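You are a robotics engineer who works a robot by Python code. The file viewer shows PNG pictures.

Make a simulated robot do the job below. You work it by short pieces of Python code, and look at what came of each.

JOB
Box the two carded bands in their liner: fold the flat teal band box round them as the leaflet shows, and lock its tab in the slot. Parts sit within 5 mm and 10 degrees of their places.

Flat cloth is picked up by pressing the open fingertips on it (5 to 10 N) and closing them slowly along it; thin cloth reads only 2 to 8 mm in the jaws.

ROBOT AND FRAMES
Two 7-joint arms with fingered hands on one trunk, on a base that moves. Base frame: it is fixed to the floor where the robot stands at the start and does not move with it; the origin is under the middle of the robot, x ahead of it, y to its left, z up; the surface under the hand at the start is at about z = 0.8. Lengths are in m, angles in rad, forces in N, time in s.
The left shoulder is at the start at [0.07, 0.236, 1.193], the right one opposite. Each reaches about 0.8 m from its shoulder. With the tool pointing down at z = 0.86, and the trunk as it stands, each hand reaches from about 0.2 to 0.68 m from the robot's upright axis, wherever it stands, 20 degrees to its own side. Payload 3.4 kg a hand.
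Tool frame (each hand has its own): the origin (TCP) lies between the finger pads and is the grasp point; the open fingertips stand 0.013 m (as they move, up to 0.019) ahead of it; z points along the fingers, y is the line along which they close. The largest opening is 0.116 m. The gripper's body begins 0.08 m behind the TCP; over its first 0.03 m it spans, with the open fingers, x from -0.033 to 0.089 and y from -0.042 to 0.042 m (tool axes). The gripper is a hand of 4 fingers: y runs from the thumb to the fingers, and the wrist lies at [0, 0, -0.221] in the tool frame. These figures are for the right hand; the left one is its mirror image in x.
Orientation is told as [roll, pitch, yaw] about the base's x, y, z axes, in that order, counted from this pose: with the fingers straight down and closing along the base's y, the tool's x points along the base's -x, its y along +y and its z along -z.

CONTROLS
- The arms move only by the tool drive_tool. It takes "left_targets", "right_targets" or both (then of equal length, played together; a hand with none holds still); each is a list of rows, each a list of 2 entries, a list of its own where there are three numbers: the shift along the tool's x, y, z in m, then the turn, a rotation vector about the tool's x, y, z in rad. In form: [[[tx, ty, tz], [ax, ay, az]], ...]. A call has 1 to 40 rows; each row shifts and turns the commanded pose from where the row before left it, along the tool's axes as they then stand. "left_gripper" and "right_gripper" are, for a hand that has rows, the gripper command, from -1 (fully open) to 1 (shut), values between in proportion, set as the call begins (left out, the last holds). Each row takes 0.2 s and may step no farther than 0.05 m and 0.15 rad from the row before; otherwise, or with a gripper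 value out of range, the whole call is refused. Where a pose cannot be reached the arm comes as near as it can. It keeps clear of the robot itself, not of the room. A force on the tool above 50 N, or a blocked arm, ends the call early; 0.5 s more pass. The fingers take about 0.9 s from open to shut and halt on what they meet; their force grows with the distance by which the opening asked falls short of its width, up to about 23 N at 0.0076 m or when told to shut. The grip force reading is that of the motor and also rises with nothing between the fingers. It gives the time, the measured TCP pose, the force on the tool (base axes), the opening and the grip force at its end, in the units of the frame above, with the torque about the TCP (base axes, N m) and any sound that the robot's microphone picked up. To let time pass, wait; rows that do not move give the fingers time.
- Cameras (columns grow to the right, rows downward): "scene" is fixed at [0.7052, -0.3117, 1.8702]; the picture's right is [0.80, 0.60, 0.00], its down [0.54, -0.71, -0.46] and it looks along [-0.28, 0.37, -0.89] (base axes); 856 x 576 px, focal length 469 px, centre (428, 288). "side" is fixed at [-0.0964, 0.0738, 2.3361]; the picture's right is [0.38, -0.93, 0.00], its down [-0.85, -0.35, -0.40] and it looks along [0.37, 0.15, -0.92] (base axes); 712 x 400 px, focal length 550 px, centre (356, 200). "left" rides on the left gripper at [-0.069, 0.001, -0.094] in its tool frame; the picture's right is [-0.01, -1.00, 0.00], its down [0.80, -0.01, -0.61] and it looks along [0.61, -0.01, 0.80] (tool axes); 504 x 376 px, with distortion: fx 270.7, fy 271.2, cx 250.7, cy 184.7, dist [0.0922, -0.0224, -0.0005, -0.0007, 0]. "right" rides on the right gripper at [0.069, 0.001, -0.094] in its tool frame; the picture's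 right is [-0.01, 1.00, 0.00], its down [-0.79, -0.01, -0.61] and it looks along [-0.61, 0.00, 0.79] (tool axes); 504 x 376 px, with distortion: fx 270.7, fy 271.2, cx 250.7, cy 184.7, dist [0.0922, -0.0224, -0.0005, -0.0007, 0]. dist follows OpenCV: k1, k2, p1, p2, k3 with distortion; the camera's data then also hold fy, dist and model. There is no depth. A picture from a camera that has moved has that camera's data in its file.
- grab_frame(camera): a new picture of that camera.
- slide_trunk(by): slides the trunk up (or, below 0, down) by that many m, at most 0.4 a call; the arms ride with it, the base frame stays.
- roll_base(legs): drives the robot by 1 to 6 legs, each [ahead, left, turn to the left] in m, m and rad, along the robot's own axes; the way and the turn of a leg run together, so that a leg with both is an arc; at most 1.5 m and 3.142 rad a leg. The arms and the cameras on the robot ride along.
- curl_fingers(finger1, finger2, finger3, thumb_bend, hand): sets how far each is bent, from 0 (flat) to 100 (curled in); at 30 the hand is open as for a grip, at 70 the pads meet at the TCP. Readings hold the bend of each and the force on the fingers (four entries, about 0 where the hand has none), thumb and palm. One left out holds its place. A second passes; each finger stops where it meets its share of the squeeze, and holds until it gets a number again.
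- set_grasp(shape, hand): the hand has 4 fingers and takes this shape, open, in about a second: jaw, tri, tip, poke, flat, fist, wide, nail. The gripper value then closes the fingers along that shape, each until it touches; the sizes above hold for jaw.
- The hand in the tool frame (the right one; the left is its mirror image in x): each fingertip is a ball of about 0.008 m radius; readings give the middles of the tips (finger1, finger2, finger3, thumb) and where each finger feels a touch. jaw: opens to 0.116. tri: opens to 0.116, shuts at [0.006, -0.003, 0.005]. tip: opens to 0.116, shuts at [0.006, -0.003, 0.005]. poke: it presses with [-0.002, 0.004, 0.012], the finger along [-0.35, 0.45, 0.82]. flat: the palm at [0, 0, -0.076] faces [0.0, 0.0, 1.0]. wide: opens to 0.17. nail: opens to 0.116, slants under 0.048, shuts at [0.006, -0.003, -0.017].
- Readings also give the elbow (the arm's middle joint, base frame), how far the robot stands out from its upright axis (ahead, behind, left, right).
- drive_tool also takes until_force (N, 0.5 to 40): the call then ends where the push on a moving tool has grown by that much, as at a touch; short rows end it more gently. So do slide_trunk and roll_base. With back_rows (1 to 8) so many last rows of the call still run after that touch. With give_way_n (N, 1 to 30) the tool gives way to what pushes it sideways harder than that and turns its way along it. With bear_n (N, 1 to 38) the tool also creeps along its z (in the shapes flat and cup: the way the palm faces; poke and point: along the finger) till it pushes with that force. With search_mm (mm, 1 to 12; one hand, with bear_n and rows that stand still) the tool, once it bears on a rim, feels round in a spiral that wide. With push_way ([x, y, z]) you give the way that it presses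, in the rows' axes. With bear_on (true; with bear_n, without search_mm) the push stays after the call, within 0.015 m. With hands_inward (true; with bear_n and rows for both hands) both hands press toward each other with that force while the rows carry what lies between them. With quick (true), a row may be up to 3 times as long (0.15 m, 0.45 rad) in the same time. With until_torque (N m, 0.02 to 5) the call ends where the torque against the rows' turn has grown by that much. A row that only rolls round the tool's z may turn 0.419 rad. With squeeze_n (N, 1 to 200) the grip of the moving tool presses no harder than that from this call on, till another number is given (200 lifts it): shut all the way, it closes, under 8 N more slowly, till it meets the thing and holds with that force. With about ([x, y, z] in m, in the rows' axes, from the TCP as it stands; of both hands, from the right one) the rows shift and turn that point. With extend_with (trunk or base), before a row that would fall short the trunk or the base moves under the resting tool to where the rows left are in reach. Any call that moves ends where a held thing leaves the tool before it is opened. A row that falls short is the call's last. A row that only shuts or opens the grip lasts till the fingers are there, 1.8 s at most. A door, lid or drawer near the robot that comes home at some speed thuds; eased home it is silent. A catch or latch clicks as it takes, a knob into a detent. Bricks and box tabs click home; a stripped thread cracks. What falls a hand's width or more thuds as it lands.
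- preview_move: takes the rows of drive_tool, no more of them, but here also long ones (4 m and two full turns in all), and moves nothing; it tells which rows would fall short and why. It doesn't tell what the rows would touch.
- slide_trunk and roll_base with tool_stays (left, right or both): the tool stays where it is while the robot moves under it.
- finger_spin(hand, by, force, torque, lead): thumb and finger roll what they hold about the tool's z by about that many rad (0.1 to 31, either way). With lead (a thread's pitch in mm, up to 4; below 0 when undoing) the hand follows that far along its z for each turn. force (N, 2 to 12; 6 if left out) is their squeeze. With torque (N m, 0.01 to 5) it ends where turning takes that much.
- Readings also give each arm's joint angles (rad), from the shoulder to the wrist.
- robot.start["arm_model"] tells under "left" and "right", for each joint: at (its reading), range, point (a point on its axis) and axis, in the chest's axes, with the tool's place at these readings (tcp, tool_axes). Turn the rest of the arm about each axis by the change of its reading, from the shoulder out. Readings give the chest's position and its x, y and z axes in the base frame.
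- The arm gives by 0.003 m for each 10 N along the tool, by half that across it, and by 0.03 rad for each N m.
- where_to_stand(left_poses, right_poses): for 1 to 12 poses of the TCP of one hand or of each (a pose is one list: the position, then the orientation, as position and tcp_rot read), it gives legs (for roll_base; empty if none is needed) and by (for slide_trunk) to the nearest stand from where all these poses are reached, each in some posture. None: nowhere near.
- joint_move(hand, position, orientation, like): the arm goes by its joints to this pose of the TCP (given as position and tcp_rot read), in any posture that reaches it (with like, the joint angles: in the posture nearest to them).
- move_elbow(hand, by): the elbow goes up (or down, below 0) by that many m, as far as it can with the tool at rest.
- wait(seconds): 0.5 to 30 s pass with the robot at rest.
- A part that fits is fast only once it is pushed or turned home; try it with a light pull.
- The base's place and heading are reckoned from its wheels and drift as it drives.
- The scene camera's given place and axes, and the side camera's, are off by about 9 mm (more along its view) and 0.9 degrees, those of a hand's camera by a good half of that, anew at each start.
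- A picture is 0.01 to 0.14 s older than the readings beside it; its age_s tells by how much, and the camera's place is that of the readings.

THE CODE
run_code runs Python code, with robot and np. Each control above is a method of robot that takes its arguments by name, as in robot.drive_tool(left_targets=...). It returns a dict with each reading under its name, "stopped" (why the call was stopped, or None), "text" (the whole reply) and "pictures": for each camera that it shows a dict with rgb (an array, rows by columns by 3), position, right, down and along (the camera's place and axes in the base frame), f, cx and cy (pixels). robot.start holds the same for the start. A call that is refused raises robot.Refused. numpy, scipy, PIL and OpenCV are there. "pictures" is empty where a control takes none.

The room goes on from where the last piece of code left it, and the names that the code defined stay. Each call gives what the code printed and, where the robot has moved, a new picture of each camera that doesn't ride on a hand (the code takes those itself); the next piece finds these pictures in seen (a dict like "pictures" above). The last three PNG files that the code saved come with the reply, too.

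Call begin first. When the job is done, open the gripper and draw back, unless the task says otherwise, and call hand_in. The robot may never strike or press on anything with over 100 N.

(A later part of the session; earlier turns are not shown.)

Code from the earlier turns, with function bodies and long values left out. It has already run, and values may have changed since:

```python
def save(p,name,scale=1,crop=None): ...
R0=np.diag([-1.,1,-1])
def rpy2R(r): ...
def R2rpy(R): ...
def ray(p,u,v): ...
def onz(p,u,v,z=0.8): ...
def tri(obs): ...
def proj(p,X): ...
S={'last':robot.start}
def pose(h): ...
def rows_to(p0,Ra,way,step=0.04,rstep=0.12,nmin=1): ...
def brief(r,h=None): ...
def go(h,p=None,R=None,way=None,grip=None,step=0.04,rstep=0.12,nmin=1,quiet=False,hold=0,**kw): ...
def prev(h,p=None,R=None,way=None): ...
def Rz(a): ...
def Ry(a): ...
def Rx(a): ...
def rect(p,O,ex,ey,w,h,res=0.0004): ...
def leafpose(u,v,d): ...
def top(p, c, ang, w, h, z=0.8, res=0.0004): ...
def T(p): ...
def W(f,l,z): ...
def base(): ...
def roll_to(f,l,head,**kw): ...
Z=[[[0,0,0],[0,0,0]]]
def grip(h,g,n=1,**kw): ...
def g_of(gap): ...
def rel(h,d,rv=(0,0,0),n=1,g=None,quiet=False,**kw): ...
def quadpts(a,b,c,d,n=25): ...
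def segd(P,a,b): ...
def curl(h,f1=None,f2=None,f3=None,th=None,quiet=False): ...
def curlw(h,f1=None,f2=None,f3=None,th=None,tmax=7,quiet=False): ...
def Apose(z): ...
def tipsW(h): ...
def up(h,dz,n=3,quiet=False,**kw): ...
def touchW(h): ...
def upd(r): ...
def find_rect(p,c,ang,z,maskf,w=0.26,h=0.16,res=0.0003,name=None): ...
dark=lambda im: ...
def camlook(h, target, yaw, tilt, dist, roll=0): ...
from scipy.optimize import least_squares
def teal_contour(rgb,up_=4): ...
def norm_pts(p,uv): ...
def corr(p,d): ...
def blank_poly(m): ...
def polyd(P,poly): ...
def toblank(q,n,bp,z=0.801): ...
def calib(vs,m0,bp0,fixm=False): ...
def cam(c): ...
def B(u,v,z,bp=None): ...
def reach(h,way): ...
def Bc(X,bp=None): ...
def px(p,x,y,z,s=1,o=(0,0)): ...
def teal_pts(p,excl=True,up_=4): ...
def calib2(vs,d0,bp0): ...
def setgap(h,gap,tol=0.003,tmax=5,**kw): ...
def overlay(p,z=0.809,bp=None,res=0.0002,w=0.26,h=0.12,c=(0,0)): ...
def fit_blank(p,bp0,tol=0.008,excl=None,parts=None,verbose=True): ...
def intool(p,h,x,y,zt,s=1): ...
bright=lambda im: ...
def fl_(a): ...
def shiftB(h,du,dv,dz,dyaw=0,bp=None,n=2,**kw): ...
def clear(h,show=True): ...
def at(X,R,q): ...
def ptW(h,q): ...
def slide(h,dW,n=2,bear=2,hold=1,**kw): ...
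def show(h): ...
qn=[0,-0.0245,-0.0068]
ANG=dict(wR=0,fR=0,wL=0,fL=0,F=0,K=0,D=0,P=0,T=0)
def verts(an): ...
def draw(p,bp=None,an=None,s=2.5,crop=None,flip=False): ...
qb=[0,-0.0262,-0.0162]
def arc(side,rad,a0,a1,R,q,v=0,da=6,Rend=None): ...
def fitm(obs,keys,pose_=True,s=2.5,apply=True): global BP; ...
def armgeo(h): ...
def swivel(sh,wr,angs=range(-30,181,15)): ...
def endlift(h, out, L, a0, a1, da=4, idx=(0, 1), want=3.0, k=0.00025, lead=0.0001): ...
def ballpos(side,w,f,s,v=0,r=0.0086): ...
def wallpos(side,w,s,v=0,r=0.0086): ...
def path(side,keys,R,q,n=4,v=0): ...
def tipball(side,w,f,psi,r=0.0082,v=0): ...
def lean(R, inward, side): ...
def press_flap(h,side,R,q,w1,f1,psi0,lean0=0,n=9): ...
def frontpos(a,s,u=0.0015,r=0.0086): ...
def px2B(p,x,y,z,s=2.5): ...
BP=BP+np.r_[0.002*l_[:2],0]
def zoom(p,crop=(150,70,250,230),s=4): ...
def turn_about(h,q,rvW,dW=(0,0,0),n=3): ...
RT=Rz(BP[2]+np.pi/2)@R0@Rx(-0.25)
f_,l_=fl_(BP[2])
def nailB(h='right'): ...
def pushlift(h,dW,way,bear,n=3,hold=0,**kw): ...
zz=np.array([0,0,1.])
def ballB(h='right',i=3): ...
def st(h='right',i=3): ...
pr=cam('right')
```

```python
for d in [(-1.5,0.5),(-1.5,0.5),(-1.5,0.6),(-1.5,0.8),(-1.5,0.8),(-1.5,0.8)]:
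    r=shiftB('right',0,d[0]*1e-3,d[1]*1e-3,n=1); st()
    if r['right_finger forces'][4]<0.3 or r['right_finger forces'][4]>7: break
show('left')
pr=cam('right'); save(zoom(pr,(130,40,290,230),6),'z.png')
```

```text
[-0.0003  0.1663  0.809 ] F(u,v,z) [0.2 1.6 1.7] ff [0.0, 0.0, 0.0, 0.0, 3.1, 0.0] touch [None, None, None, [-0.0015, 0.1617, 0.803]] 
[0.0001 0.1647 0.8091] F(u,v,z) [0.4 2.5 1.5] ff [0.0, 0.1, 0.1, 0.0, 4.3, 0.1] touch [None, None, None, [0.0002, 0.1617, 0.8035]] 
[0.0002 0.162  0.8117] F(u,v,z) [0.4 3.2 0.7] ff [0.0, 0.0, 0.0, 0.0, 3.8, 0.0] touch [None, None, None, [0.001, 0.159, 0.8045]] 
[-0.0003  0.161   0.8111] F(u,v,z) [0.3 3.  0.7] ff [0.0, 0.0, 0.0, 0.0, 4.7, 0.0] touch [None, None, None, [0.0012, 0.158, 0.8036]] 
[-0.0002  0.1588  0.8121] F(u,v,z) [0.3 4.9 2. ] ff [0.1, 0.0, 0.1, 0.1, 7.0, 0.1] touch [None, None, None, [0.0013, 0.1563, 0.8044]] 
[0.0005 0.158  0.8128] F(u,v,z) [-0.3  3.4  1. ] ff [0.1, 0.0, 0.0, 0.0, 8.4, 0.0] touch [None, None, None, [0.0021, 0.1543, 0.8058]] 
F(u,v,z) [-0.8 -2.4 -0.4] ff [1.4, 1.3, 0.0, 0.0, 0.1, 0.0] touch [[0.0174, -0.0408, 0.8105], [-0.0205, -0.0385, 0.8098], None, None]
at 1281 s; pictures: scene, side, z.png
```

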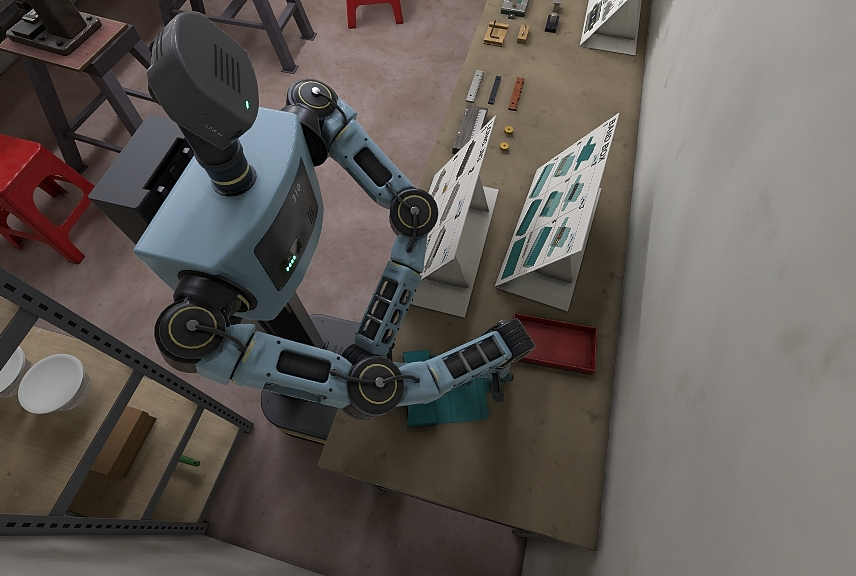

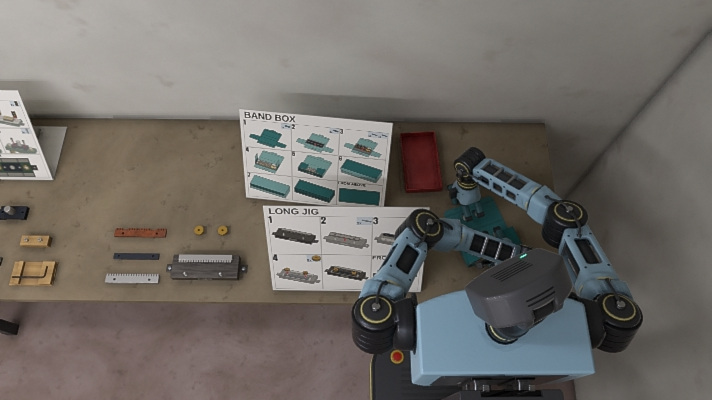

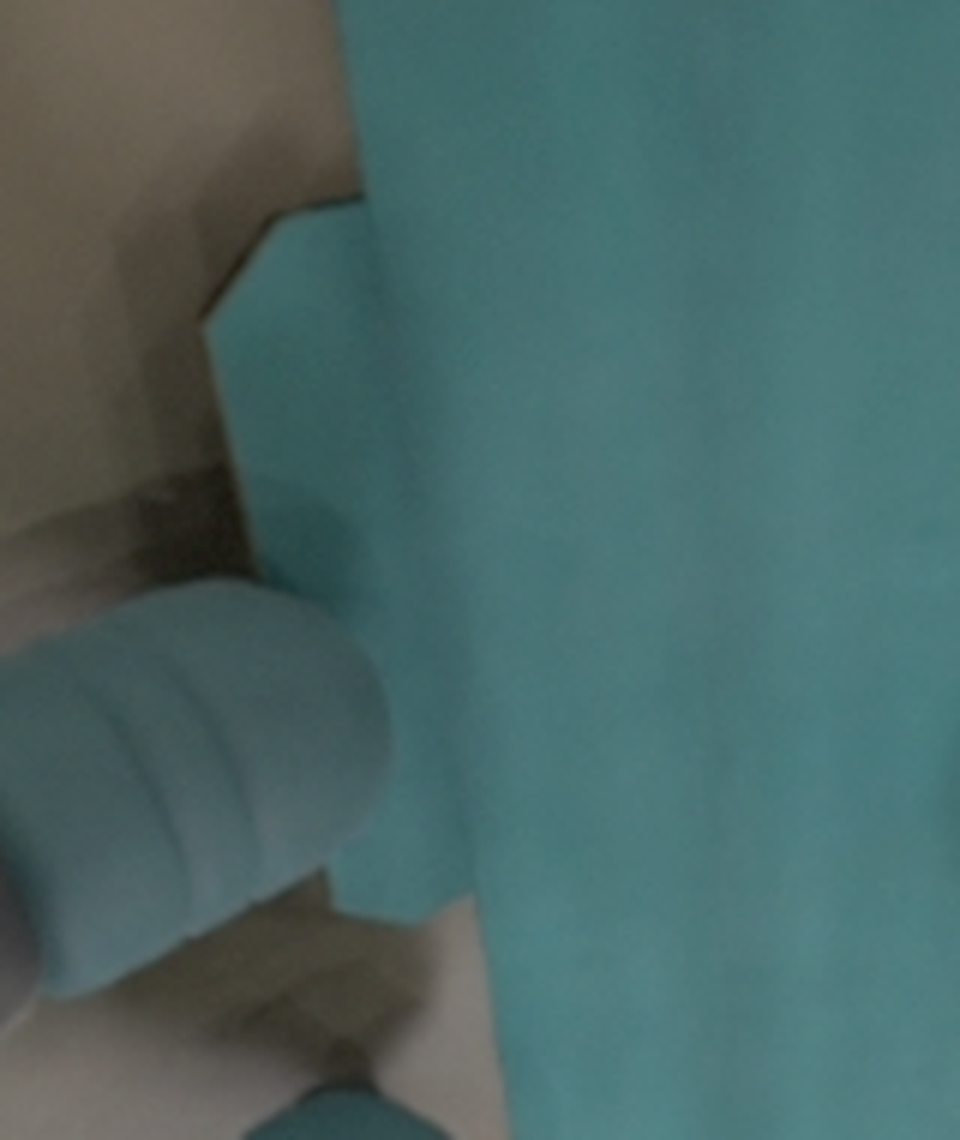

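```python
def tabstep(Ta,ds=1.2,want=3.5):
    F=np.array(S['last']['right_contact_force']); Fv=F@f_
    t=np.radians(Ta); tan=np.array([-np.sin(t),np.cos(t)])
    d=tan*ds+np.array([np.clip((Fv-want)*0.35,-0.6,0.6),0])
    r=shiftB('right',0,d[0]*1e-3,d[1]*1e-3,n=1); print(Ta,end=' '); st(); return r
for Ta in (33,40,47,54):
    r=tabstep(Ta)
    if r['right_finger forces'][4]<0.3: break
show('left')
pr=cam('right'); save(zoom(pr,(130,40,290,230),6),'z.png')
```

```text
33 [-0.0014  0.1558  0.8158] F(u,v,z) [0.4 4.3 2.1] ff [0.1, 0.0, 0.0, 0.1, 6.7, 0.0] touch [None, None, None, [0.0002, 0.1535, 0.807]] 
40 [0.0002 0.1547 0.8159] F(u,v,z) [1.1 2.5 1.4] ff [0.1, 0.0, 0.0, 0.0, 4.6, 0.0] touch [None, None, None, [0.0012, 0.1519, 0.8077]] 
47 [0.0004 0.1548 0.8165] F(u,v,z) [-0.9  2.   0.7] ff [0.1, 0.0, 0.0, 0.1, 5.0, 0.0] touch [None, None, None, [-0.0027, 0.1512, 0.809]] 
54 [0.0018 0.1516 0.8167] F(u,v,z) [-0.3  0.9  2.4] ff [0.0, 0.1, 0.0, 0.0, 2.5, 0.0] touch [None, None, None, [0.0005, 0.148, 0.8105]] 
F(u,v,z) [-0.7 -2.3  0.4] ff [1.2, 1.2, 0.0, 0.0, 0.0, 0.0] touch [[0.0174, -0.0388, 0.8095], [-0.0209, -0.0383, 0.8104], None, None]
at 1284 s; pictures: scene, side, z.png
```

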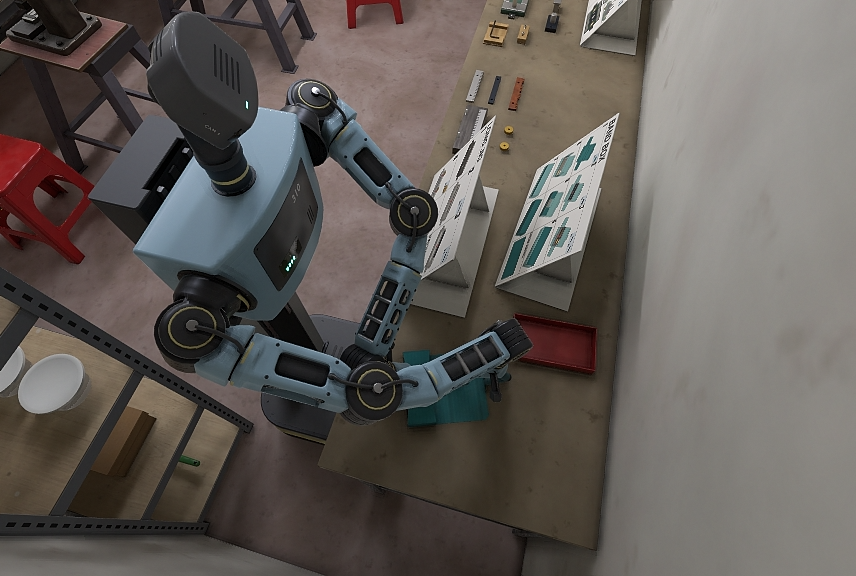

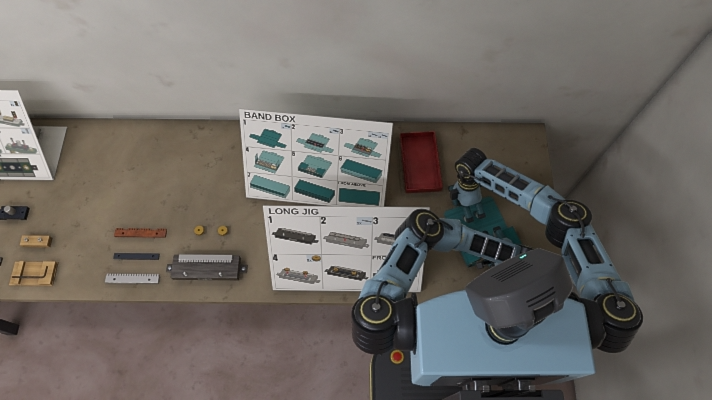

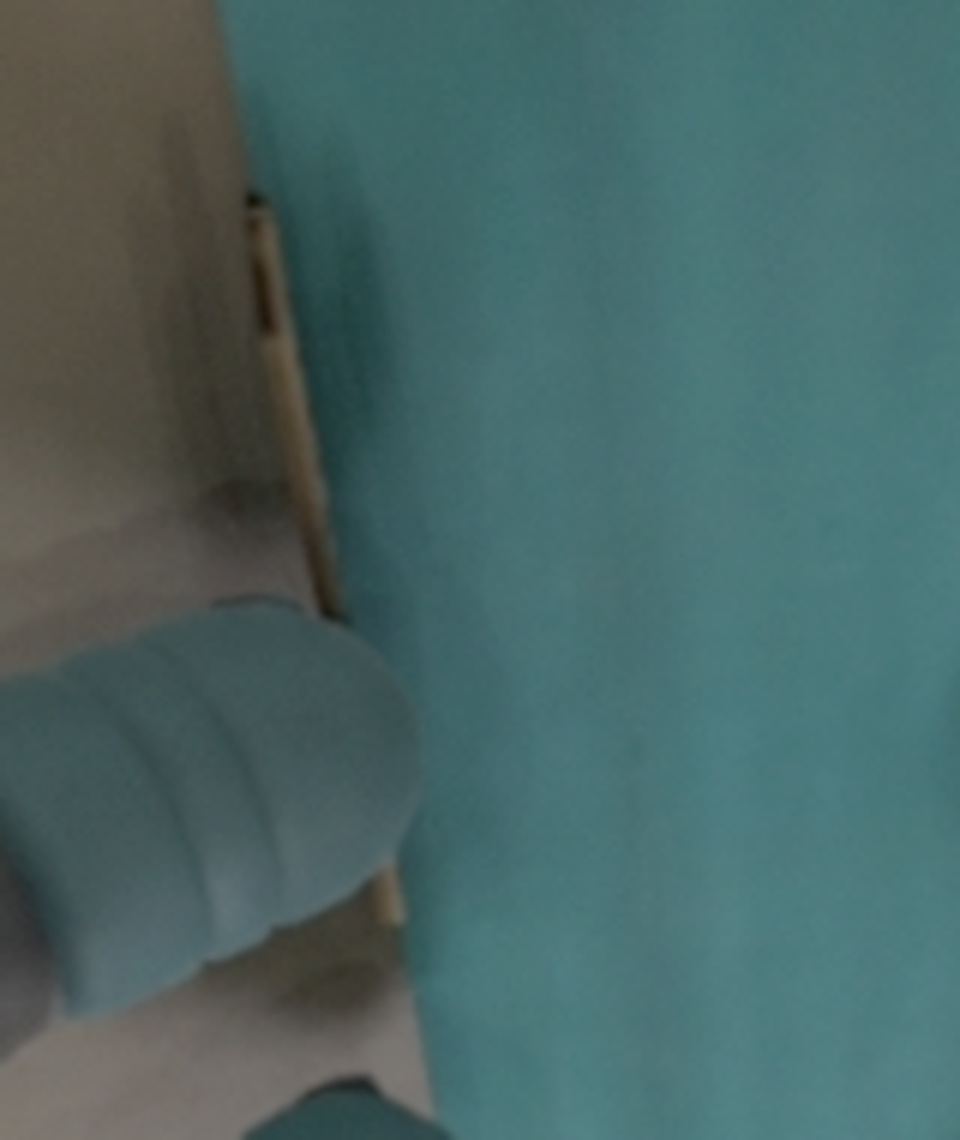

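```python
for d in [(-1.6,-0.2),(-1.6,-0.5),(-1.5,-0.7),(-1.4,-0.9)]:
    r=shiftB('right',0,d[0]*1e-3,d[1]*1e-3,n=1); st()
    if r['right_finger forces'][4]<0.3 or r['right_finger forces'][4]>8: break
show('left')
pr=cam('right'); save(zoom(pr,(130,40,290,230),6),'z.png')
an=dict(ANG); an['T']=125; bp=BP.copy(); bp[:2]-=0.003*f_[:2]; save(draw(pr,bp,an,s=5,crop=(500,100,1500,1500)),'r.png',0.8)
```

```text
[-0.0021  0.151   0.8155] F(u,v,z) [-0.3  0.1  3.1] ff [0.1, 0.1, 0.0, 0.0, 3.1, 0.1] touch [None, None, None, [-0.0013, 0.1474, 0.8093]] 
[-0.0016  0.148   0.8167] F(u,v,z) [ 1.3 -1.   3.4] ff [0.0, 0.0, 0.0, 0.0, 2.7, 0.0] touch [None, None, None, [-0.0012, 0.1443, 0.8095]] 
[-0.0003  0.1479  0.8138] F(u,v,z) [-0.1  0.9  1.2] ff [0.1, 0.0, 0.0, 0.0, 1.8, 0.0] touch [None, None, None, [-0.0, 0.1437, 0.8073]] 
[0.0004 0.1476 0.8137] F(u,v,z) [0.6 2.2 2. ] ff [0.1, 0.0, 0.0, 0.0, 2.5, 0.0] touch [None, None, None, [-0.0005, 0.1451, 0.805]] 
F(u,v,z) [ 0.2 -2.1  1.3] ff [1.1, 1.2, 0.0, 0.0, 0.1, 0.0] touch [[0.017, -0.0381, 0.8092], [-0.0202, -0.0383, 0.8102], None, None] 
at 1288 s; pictures: scene, side, z.png, r.png
```

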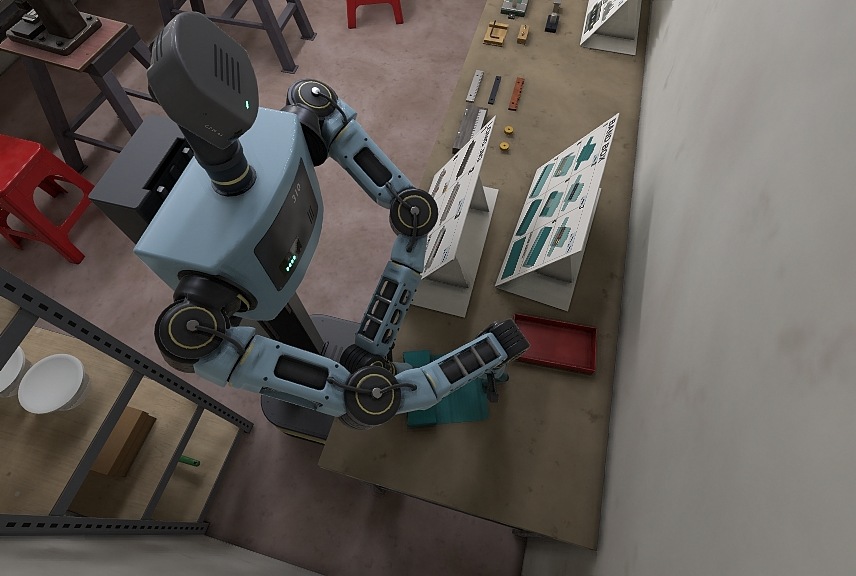

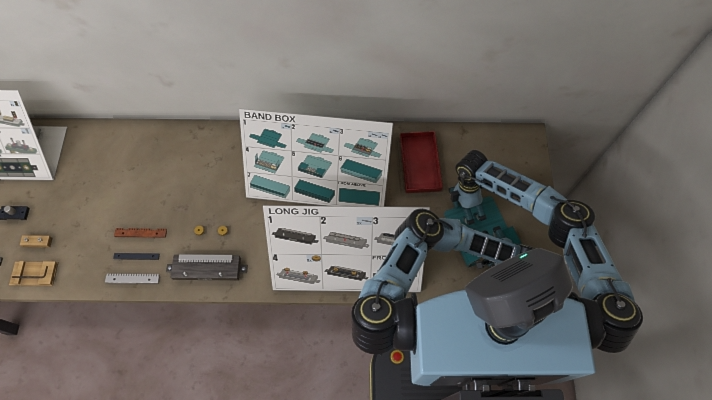

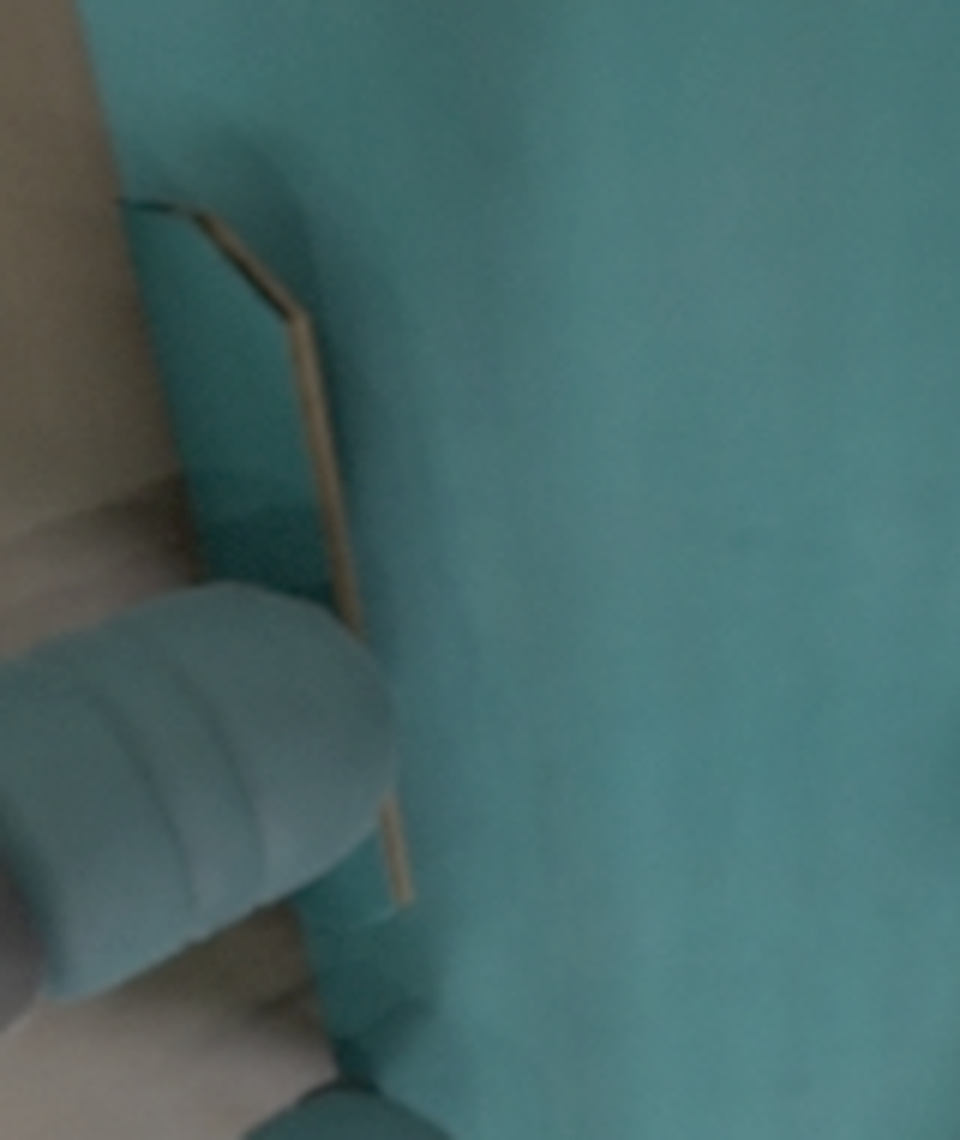

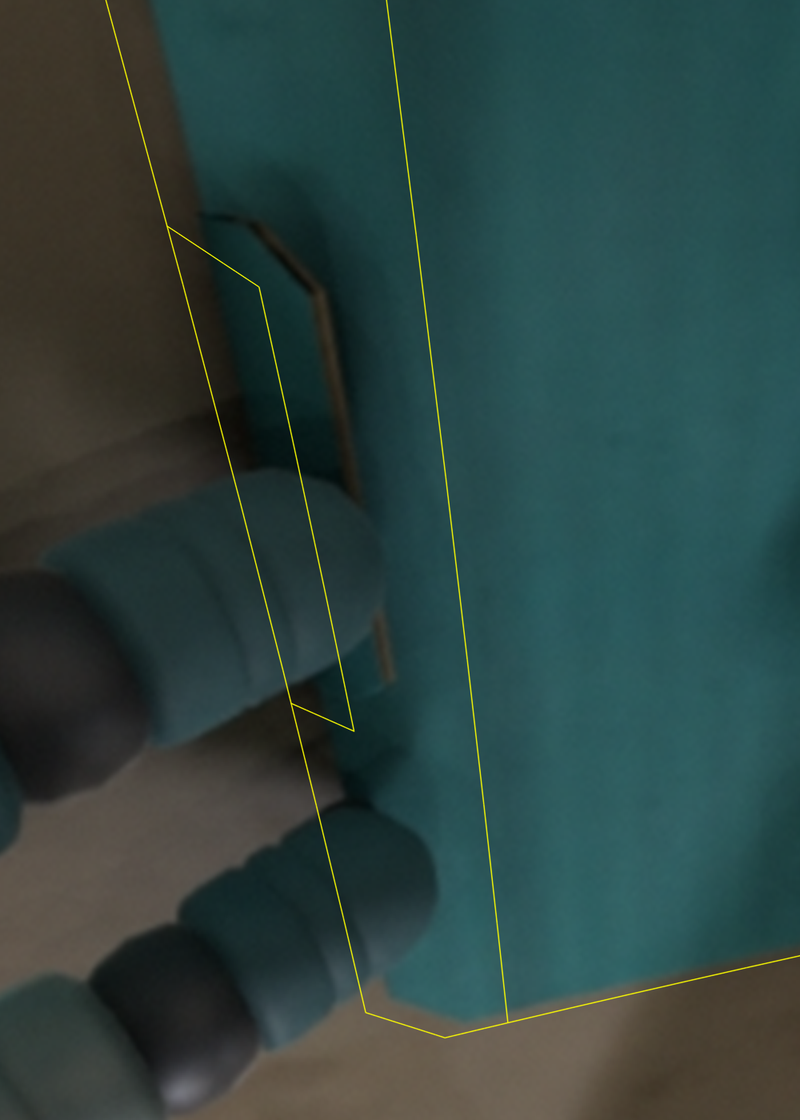

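```python
def z2raw(x,y,x0=130,y0=40,s=6): return np.array([(x+0.5)/s-0.5+x0,(y+0.5)/s-0.5+y0])
def fit_tab(p,root,tipn,tipf,T0=120):
    def pts(x):
        du,dv,T_,L=x; t=np.radians(T_)
        return [B(du-0.0215,0.1524+dv,0.8008),B(du-0.018,0.1524+dv+L*np.cos(t),0.8008+L*np.sin(t)),B(du+0.018,0.1524+dv+L*np.cos(t),0.8008+L*np.sin(t))]
    def res(x):
        return np.concatenate([(proj(p,np.array(pts(x)))-np.array([root,tipn,tipf])).ravel(),[(x[3]-0.010)*3000]])
    r=least_squares(res,[0,-0.004,T0,0.01],x_scale=[1e-3,1e-3,1,1e-3]); print(r.x.round(4),r.fun.round(1))
fit_tab(pr,z2raw(124,203),z2raw(300,318),z2raw(403,903))
```

```text
[ -0.0012  -0.0055 136.741    0.0099] [-0.2  0.1 -0.1 -0.6  0.5  0.9 -0.4]
at 1288 s; pictures: none, as the robot has not moved
```

```python
r=shiftB('right',0,0.008,0.003,n=3); st()
go('right',way=[(at(B(0.019,0.170,0.812),RT,qn),RT)],step=0.01,quiet=True); st(); show('left')
upd(robot.wait(seconds=3))
pr=cam('right'); save(zoom(pr,(130,40,290,230),6),'z.png')
```

```text
[0.0005 0.1526 0.8163] F(u,v,z) [ 0.3 -0.3  0.6] ff [0.1, 0.0, 0.0, 0.0, 0.1, 0.0] touch None 
[-0.0005  0.1758  0.8211] F(u,v,z) [0.7 0.4 0.2] ff [0.1, 0.1, 0.1, 0.0, 0.1, 0.0] touch None 
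F(u,v,z) [ 0.3 -0.5 -0.3] ff [0.1, 0.5, 0.0, 0.1, 0.0, 0.1] touch [None, [-0.0211, -0.0369, 0.8114], None, None]
at 1294 s; pictures: scene, side, z.png
```

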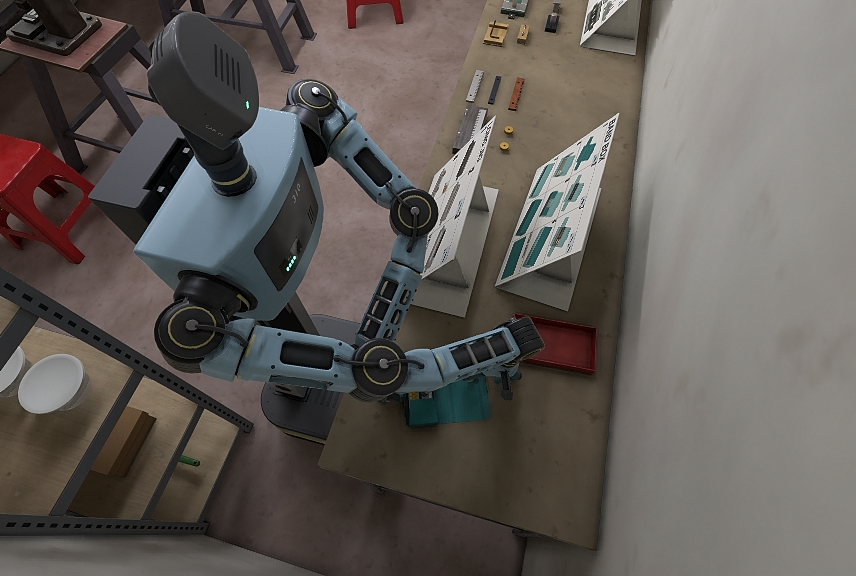

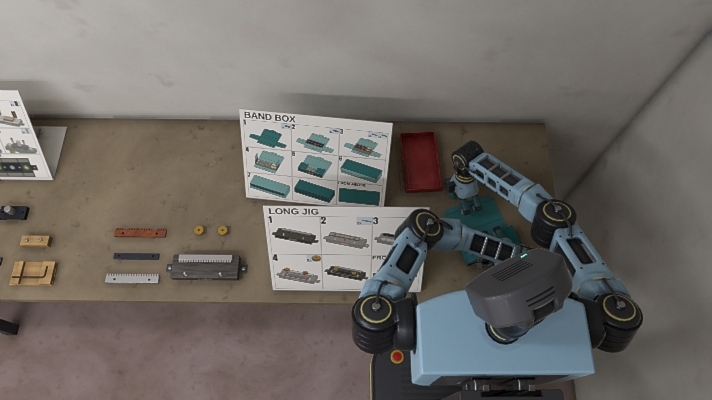

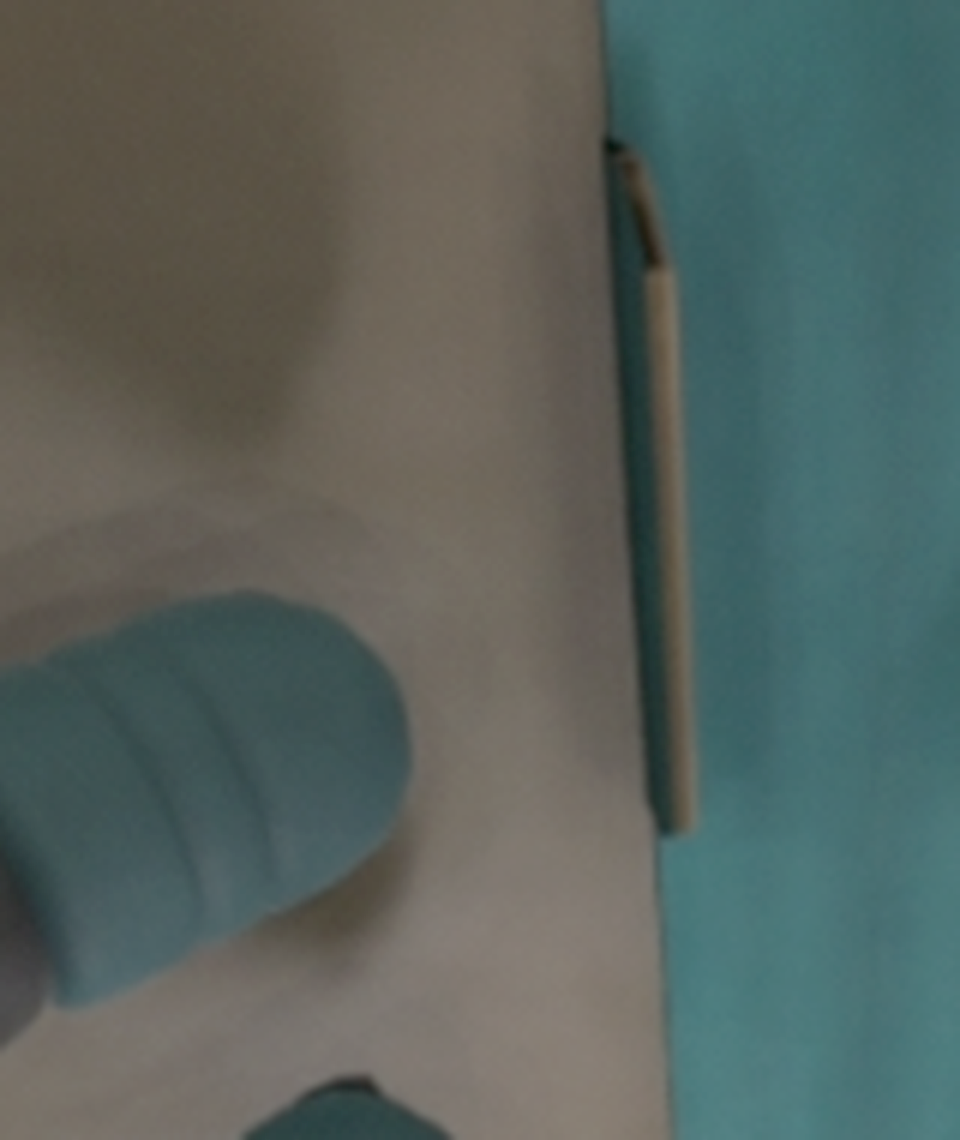

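```python
fit_tab(pr,z2raw(612,143),z2raw(661,268),z2raw(684,832),T0=95)
pr1=pr
go('right',way=[(at(B(0.019,0.170,0.835),RT,qn),RT),(at(B(0.019,0.135,0.835),RT,qn),RT)],step=0.02,quiet=True); st()
pr=cam('right'); save(zoom(pr,(60,20,220,210),6),'z.png'); ANG['T']=95; save(draw(pr),'r.png')
```

```text
[-0.0001 -0.0018 92.0079  0.0099] [-0.  -0.3  0.1 -0.2 -0.   0.7 -0.3]
[-0.0002  0.1367  0.8439] F(u,v,z) [ 0.3 -0.5  0.8] ff [0.0, 0.0, 0.0, 0.0, 0.0, 0.0] touch None
at 1296 s; pictures: scene, side, z.png, r.png
```

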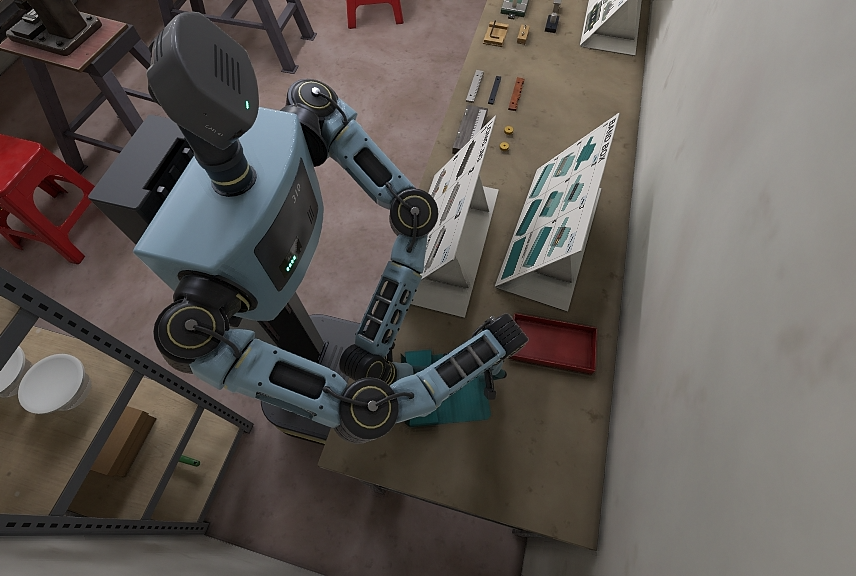

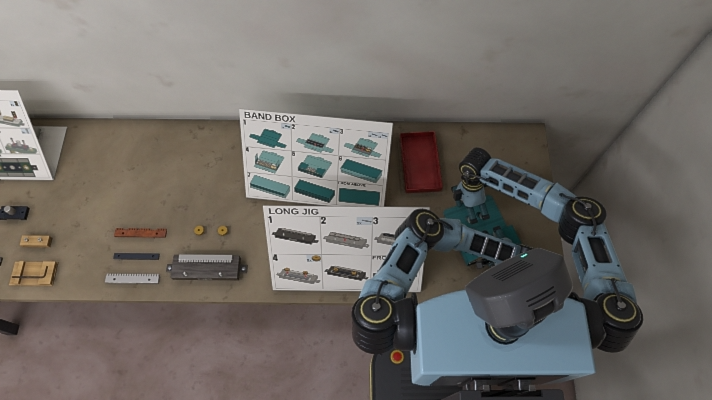

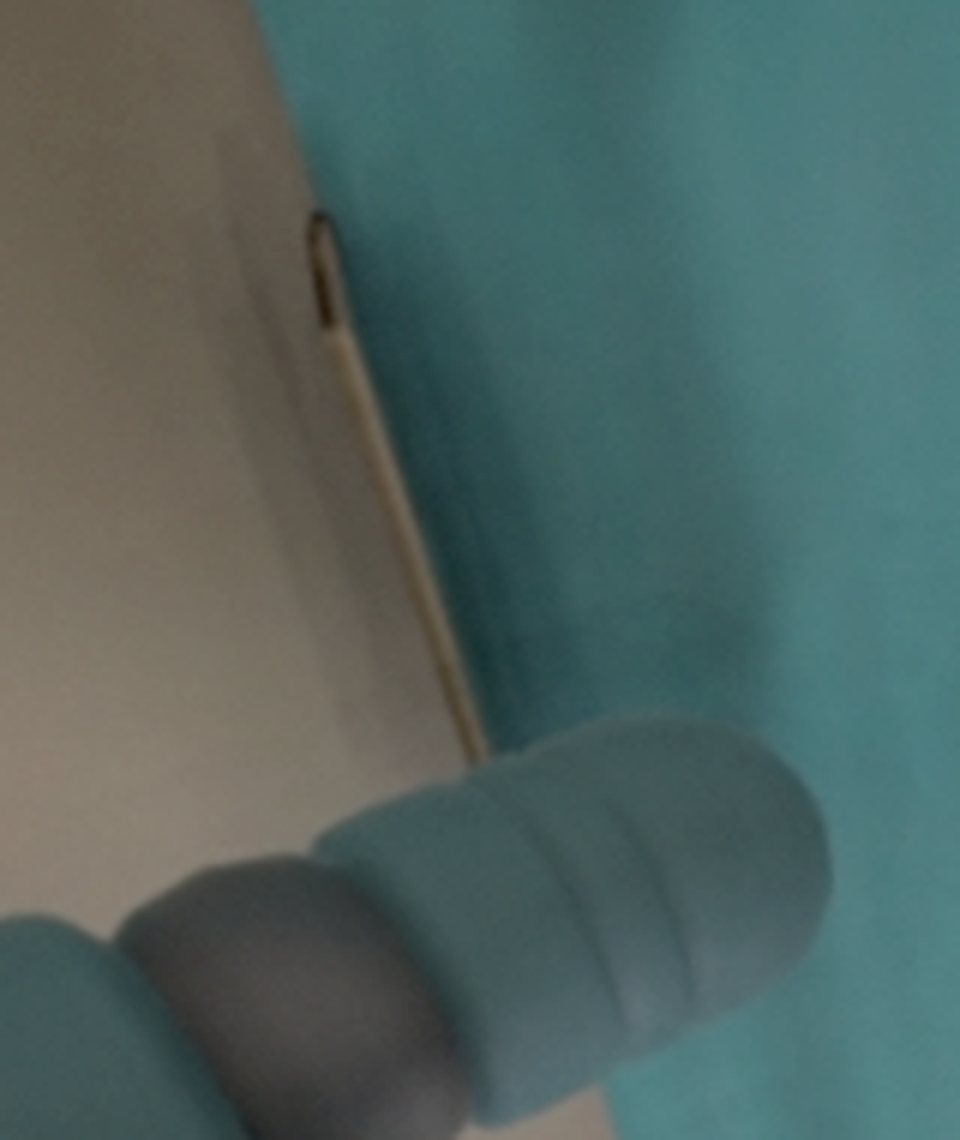

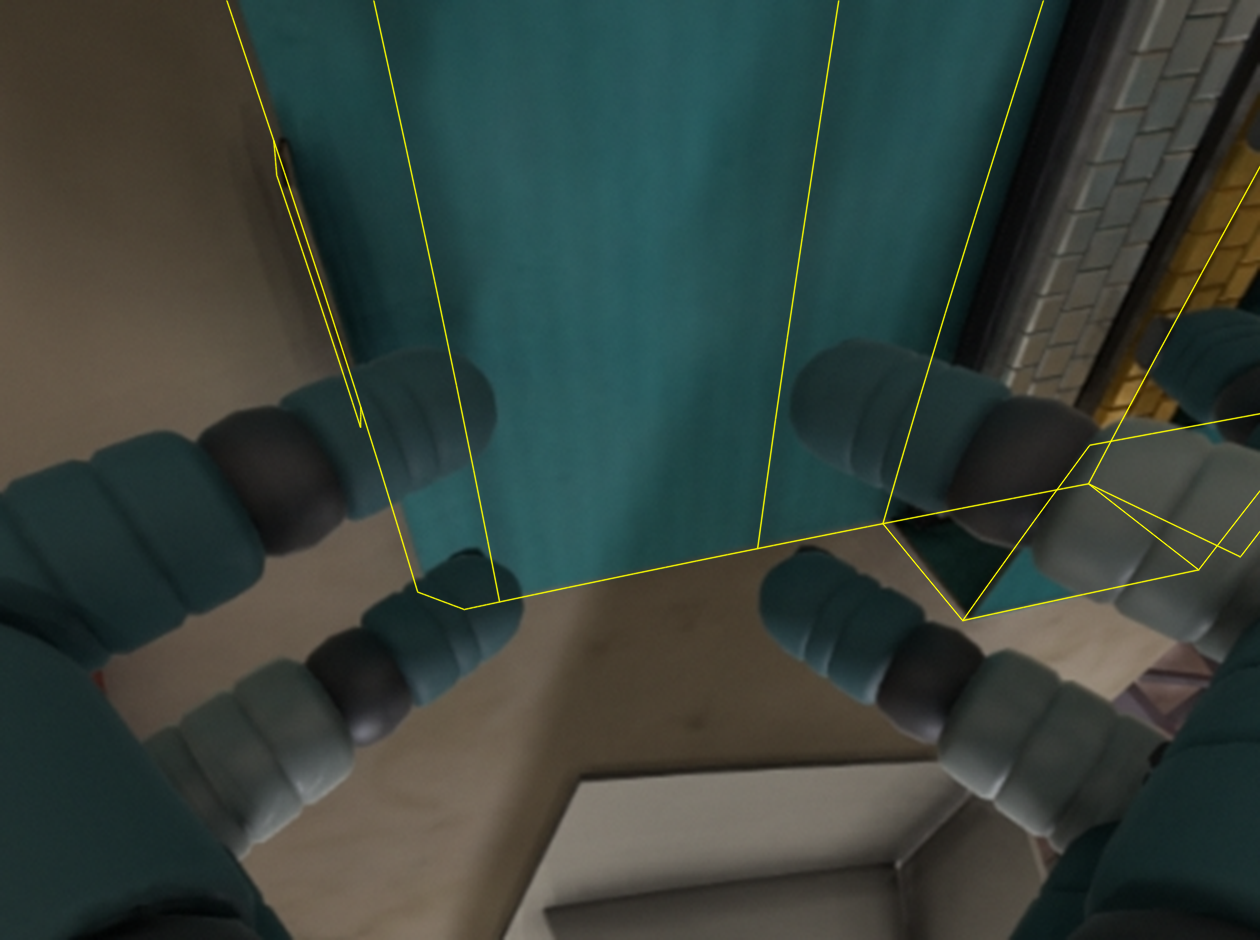

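```python
go('right',way=[(at(B(0.019,0.165,0.835),RT,qb),RT),(at(B(0.019,0.163,0.8145),RT,qb),RT)],step=0.015,quiet=True); st()
for v in (0.157,0.153,0.150,0.148):
    go('right',way=[(at(B(0.019,v,0.8140),RT,qb),RT)],step=0.002,quiet=True); st()
pr=cam('right'); save(zoom(pr,(130,40,290,230),6),'z.png'); show('left')
```

```text
[0.0012 0.1632 0.813 ] F(u,v,z) [0.  1.2 0.2] ff [0.1, 0.0, 0.0, 0.0, 0.1, 0.1] touch None 
[-0.0015  0.1571  0.8126] F(u,v,z) [-0.8  1.  -0.1] ff [0.0, 0.0, 0.0, 0.0, 0.5, 0.1] touch [None, None, None, [-0.0018, 0.1512, 0.8103]] 
[0.0011 0.1535 0.8126] F(u,v,z) [1.  0.1 1.4] ff [0.0, 0.0, 0.1, 0.1, 1.7, 0.1] touch [None, None, None, [-0.0001, 0.1504, 0.805]] 
[-0.0018  0.1489  0.8139] F(u,v,z) [0.8 0.6 1.8] ff [0.0, 0.0, 0.0, 0.0, 2.2, 0.1] touch [None, None, None, [-0.002, 0.1465, 0.8053]] 
[-0.0013  0.147   0.8141] F(u,v,z) [0.1 2.9 1.4] ff [0.0, 0.1, 0.0, 0.0, 3.0, 0.0] touch [None, None, None, [-0.0037, 0.145, 0.804]] 
F(u,v,z) [ 0.  -0.8 -0.2] ff [0.7, 0.7, 0.1, 0.1, 0.1, 0.0] touch [[0.0159, -0.0382, 0.8102], [-0.0212, -0.0393, 0.8106], None, None]
at 1303 s; pictures: scene, side, z.png
```

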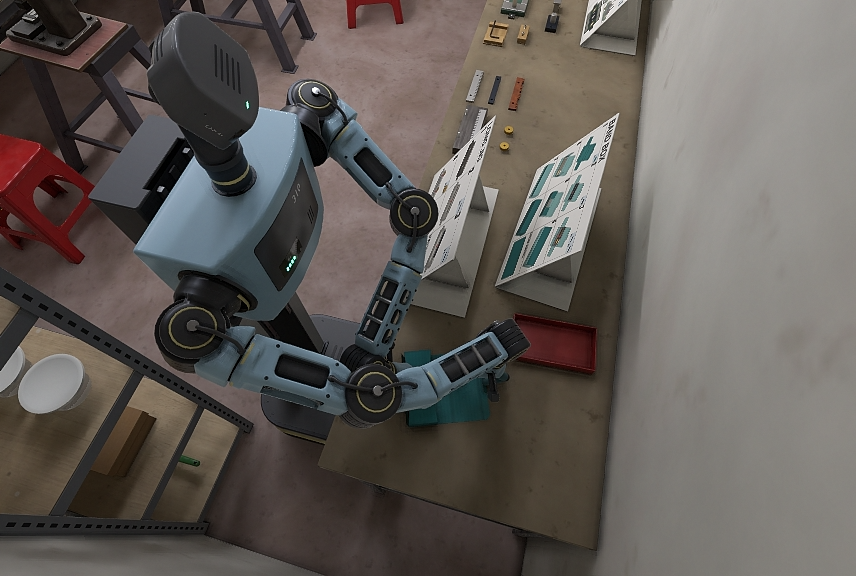

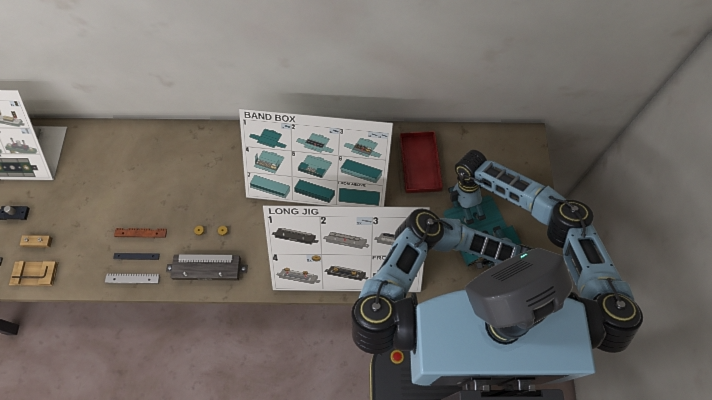

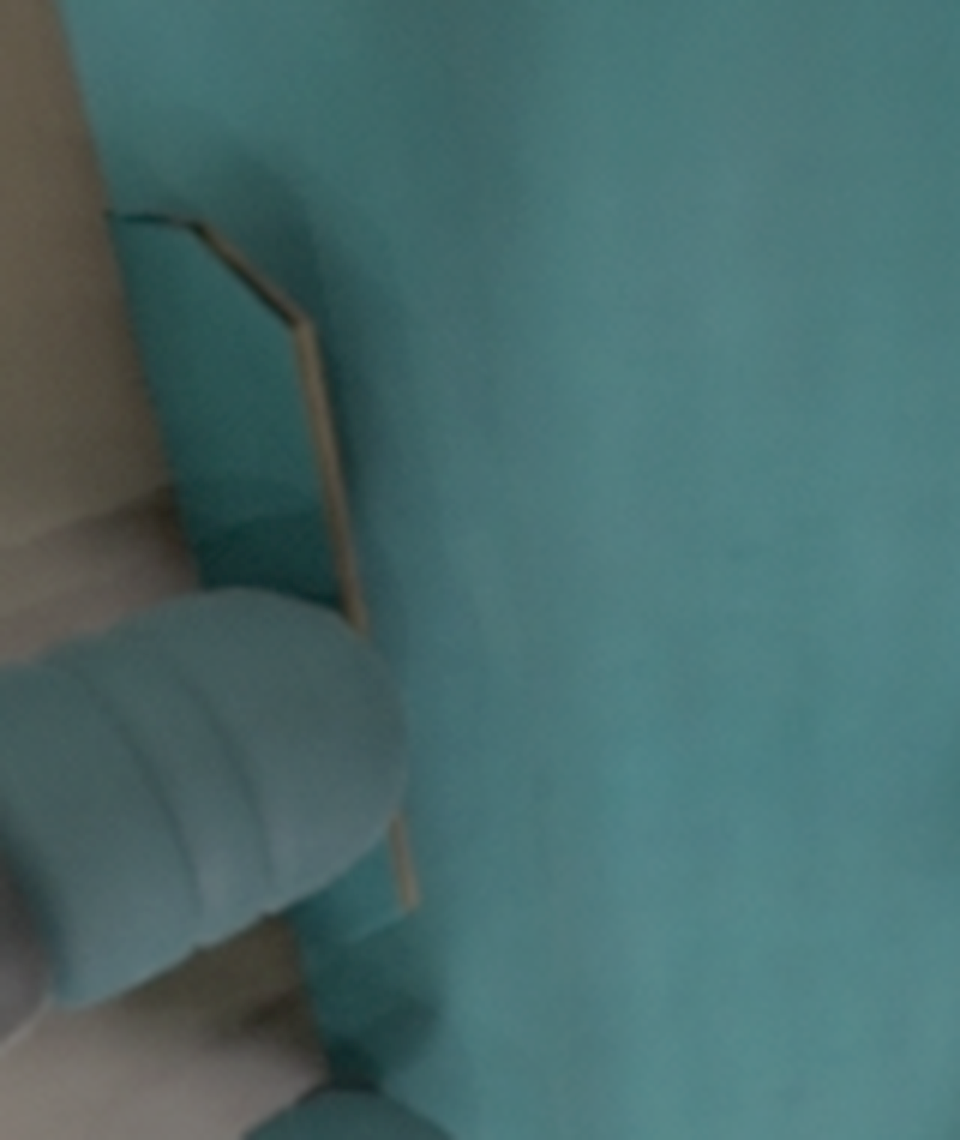

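```python
fit_tab(pr,z2raw(110,214),z2raw(303,324),z2raw(408,908))
upd(robot.wait(seconds=3))
r=shiftB('right',0,0.008,0.003,n=3); st()
go('right',way=[(at(B(0.019,0.170,0.812),RT,qn),RT)],step=0.01,quiet=True); st()
upd(robot.wait(seconds=3))
pr=cam('right'); save(zoom(pr,(130,40,290,230),6),'z.png')
```

```text
[  0.0006  -0.0021 142.906    0.01  ] [ 0.   0.4  0.  -0.7 -0.   0.5 -0. ]
[-0.0015  0.1548  0.8162] F(u,v,z) [0.1 0.7 0.3] ff [0.0, 0.0, 0.0, 0.1, 0.1, 0.1] touch None 
[0.0024 0.1757 0.8199] F(u,v,z) [-0.3  0.1 -0.7] ff [0.0, 0.0, 0.0, 0.0, 0.0, 0.1] touch None
at 1311 s; pictures: scene, side, z.png
```

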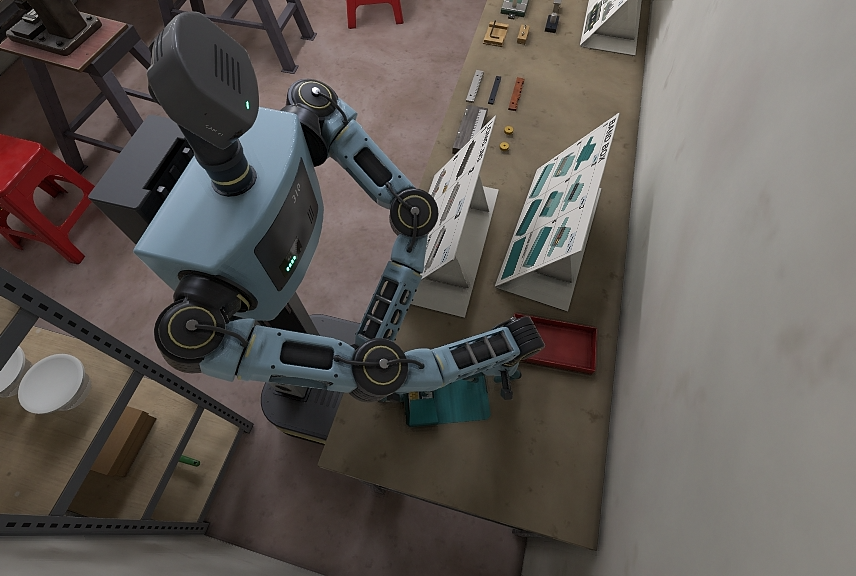

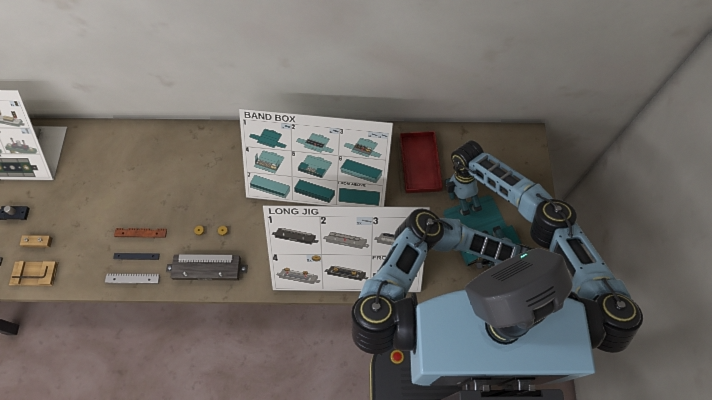

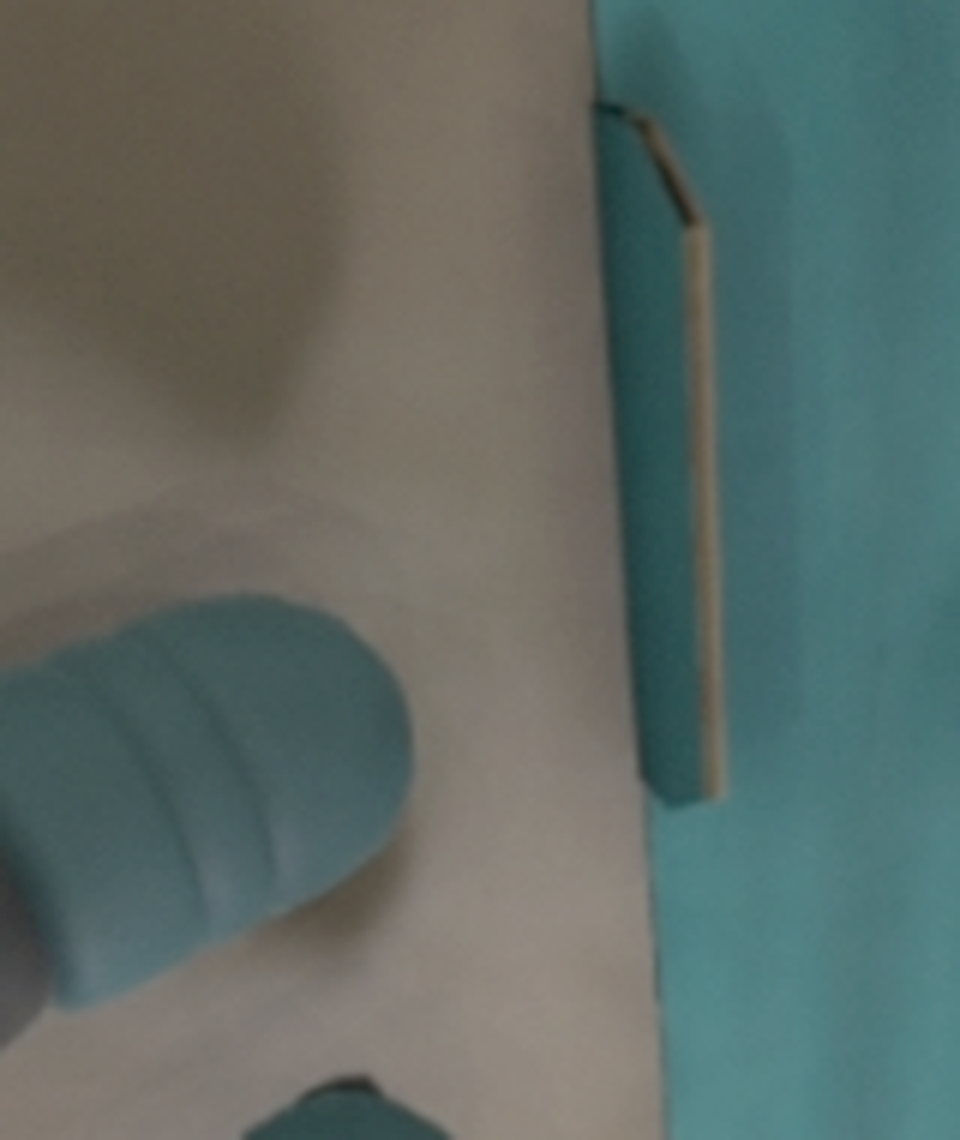

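```python
fit_tab(pr,z2raw(598,104),z2raw(697,226),z2raw(714,796),T0=100)
RV=Rz(BP2+np.pi/2)@R0
print(reach('right',[(B(0.019,0.151,0.85),RV),(B(0.019,0.151,0.815),RV),(B(0.019,0.135,0.855),RV@Rx(0.45))]))
go('right',way=[(at(B(0.019,0.170,0.84),RT,qn),RT),(B(0.019,0.151,0.86),RV)],quiet=True)
r=upd(robot.set_grasp(shape='jaw',hand='right')); r=setgap('right',0.014); print(r['right_finger_gap'],r['right_fingertips']); clear('right')
pr=cam('right'); ANG['T']=104; save(draw(pr),'r.png')
```

```text
[  0.0005  -0.001  108.5214   0.0099] [-0.1  0.1  0.4 -0.5 -0.3  0.8 -0.2]
Traceback (most recent call last):
  File "code176", line 2, in <module>
    RV=Rz(BP2+np.pi/2)@R0
          ^^^
NameError: name 'BP2' is not defined
at 1311 s; pictures: none, as the robot has not moved
```

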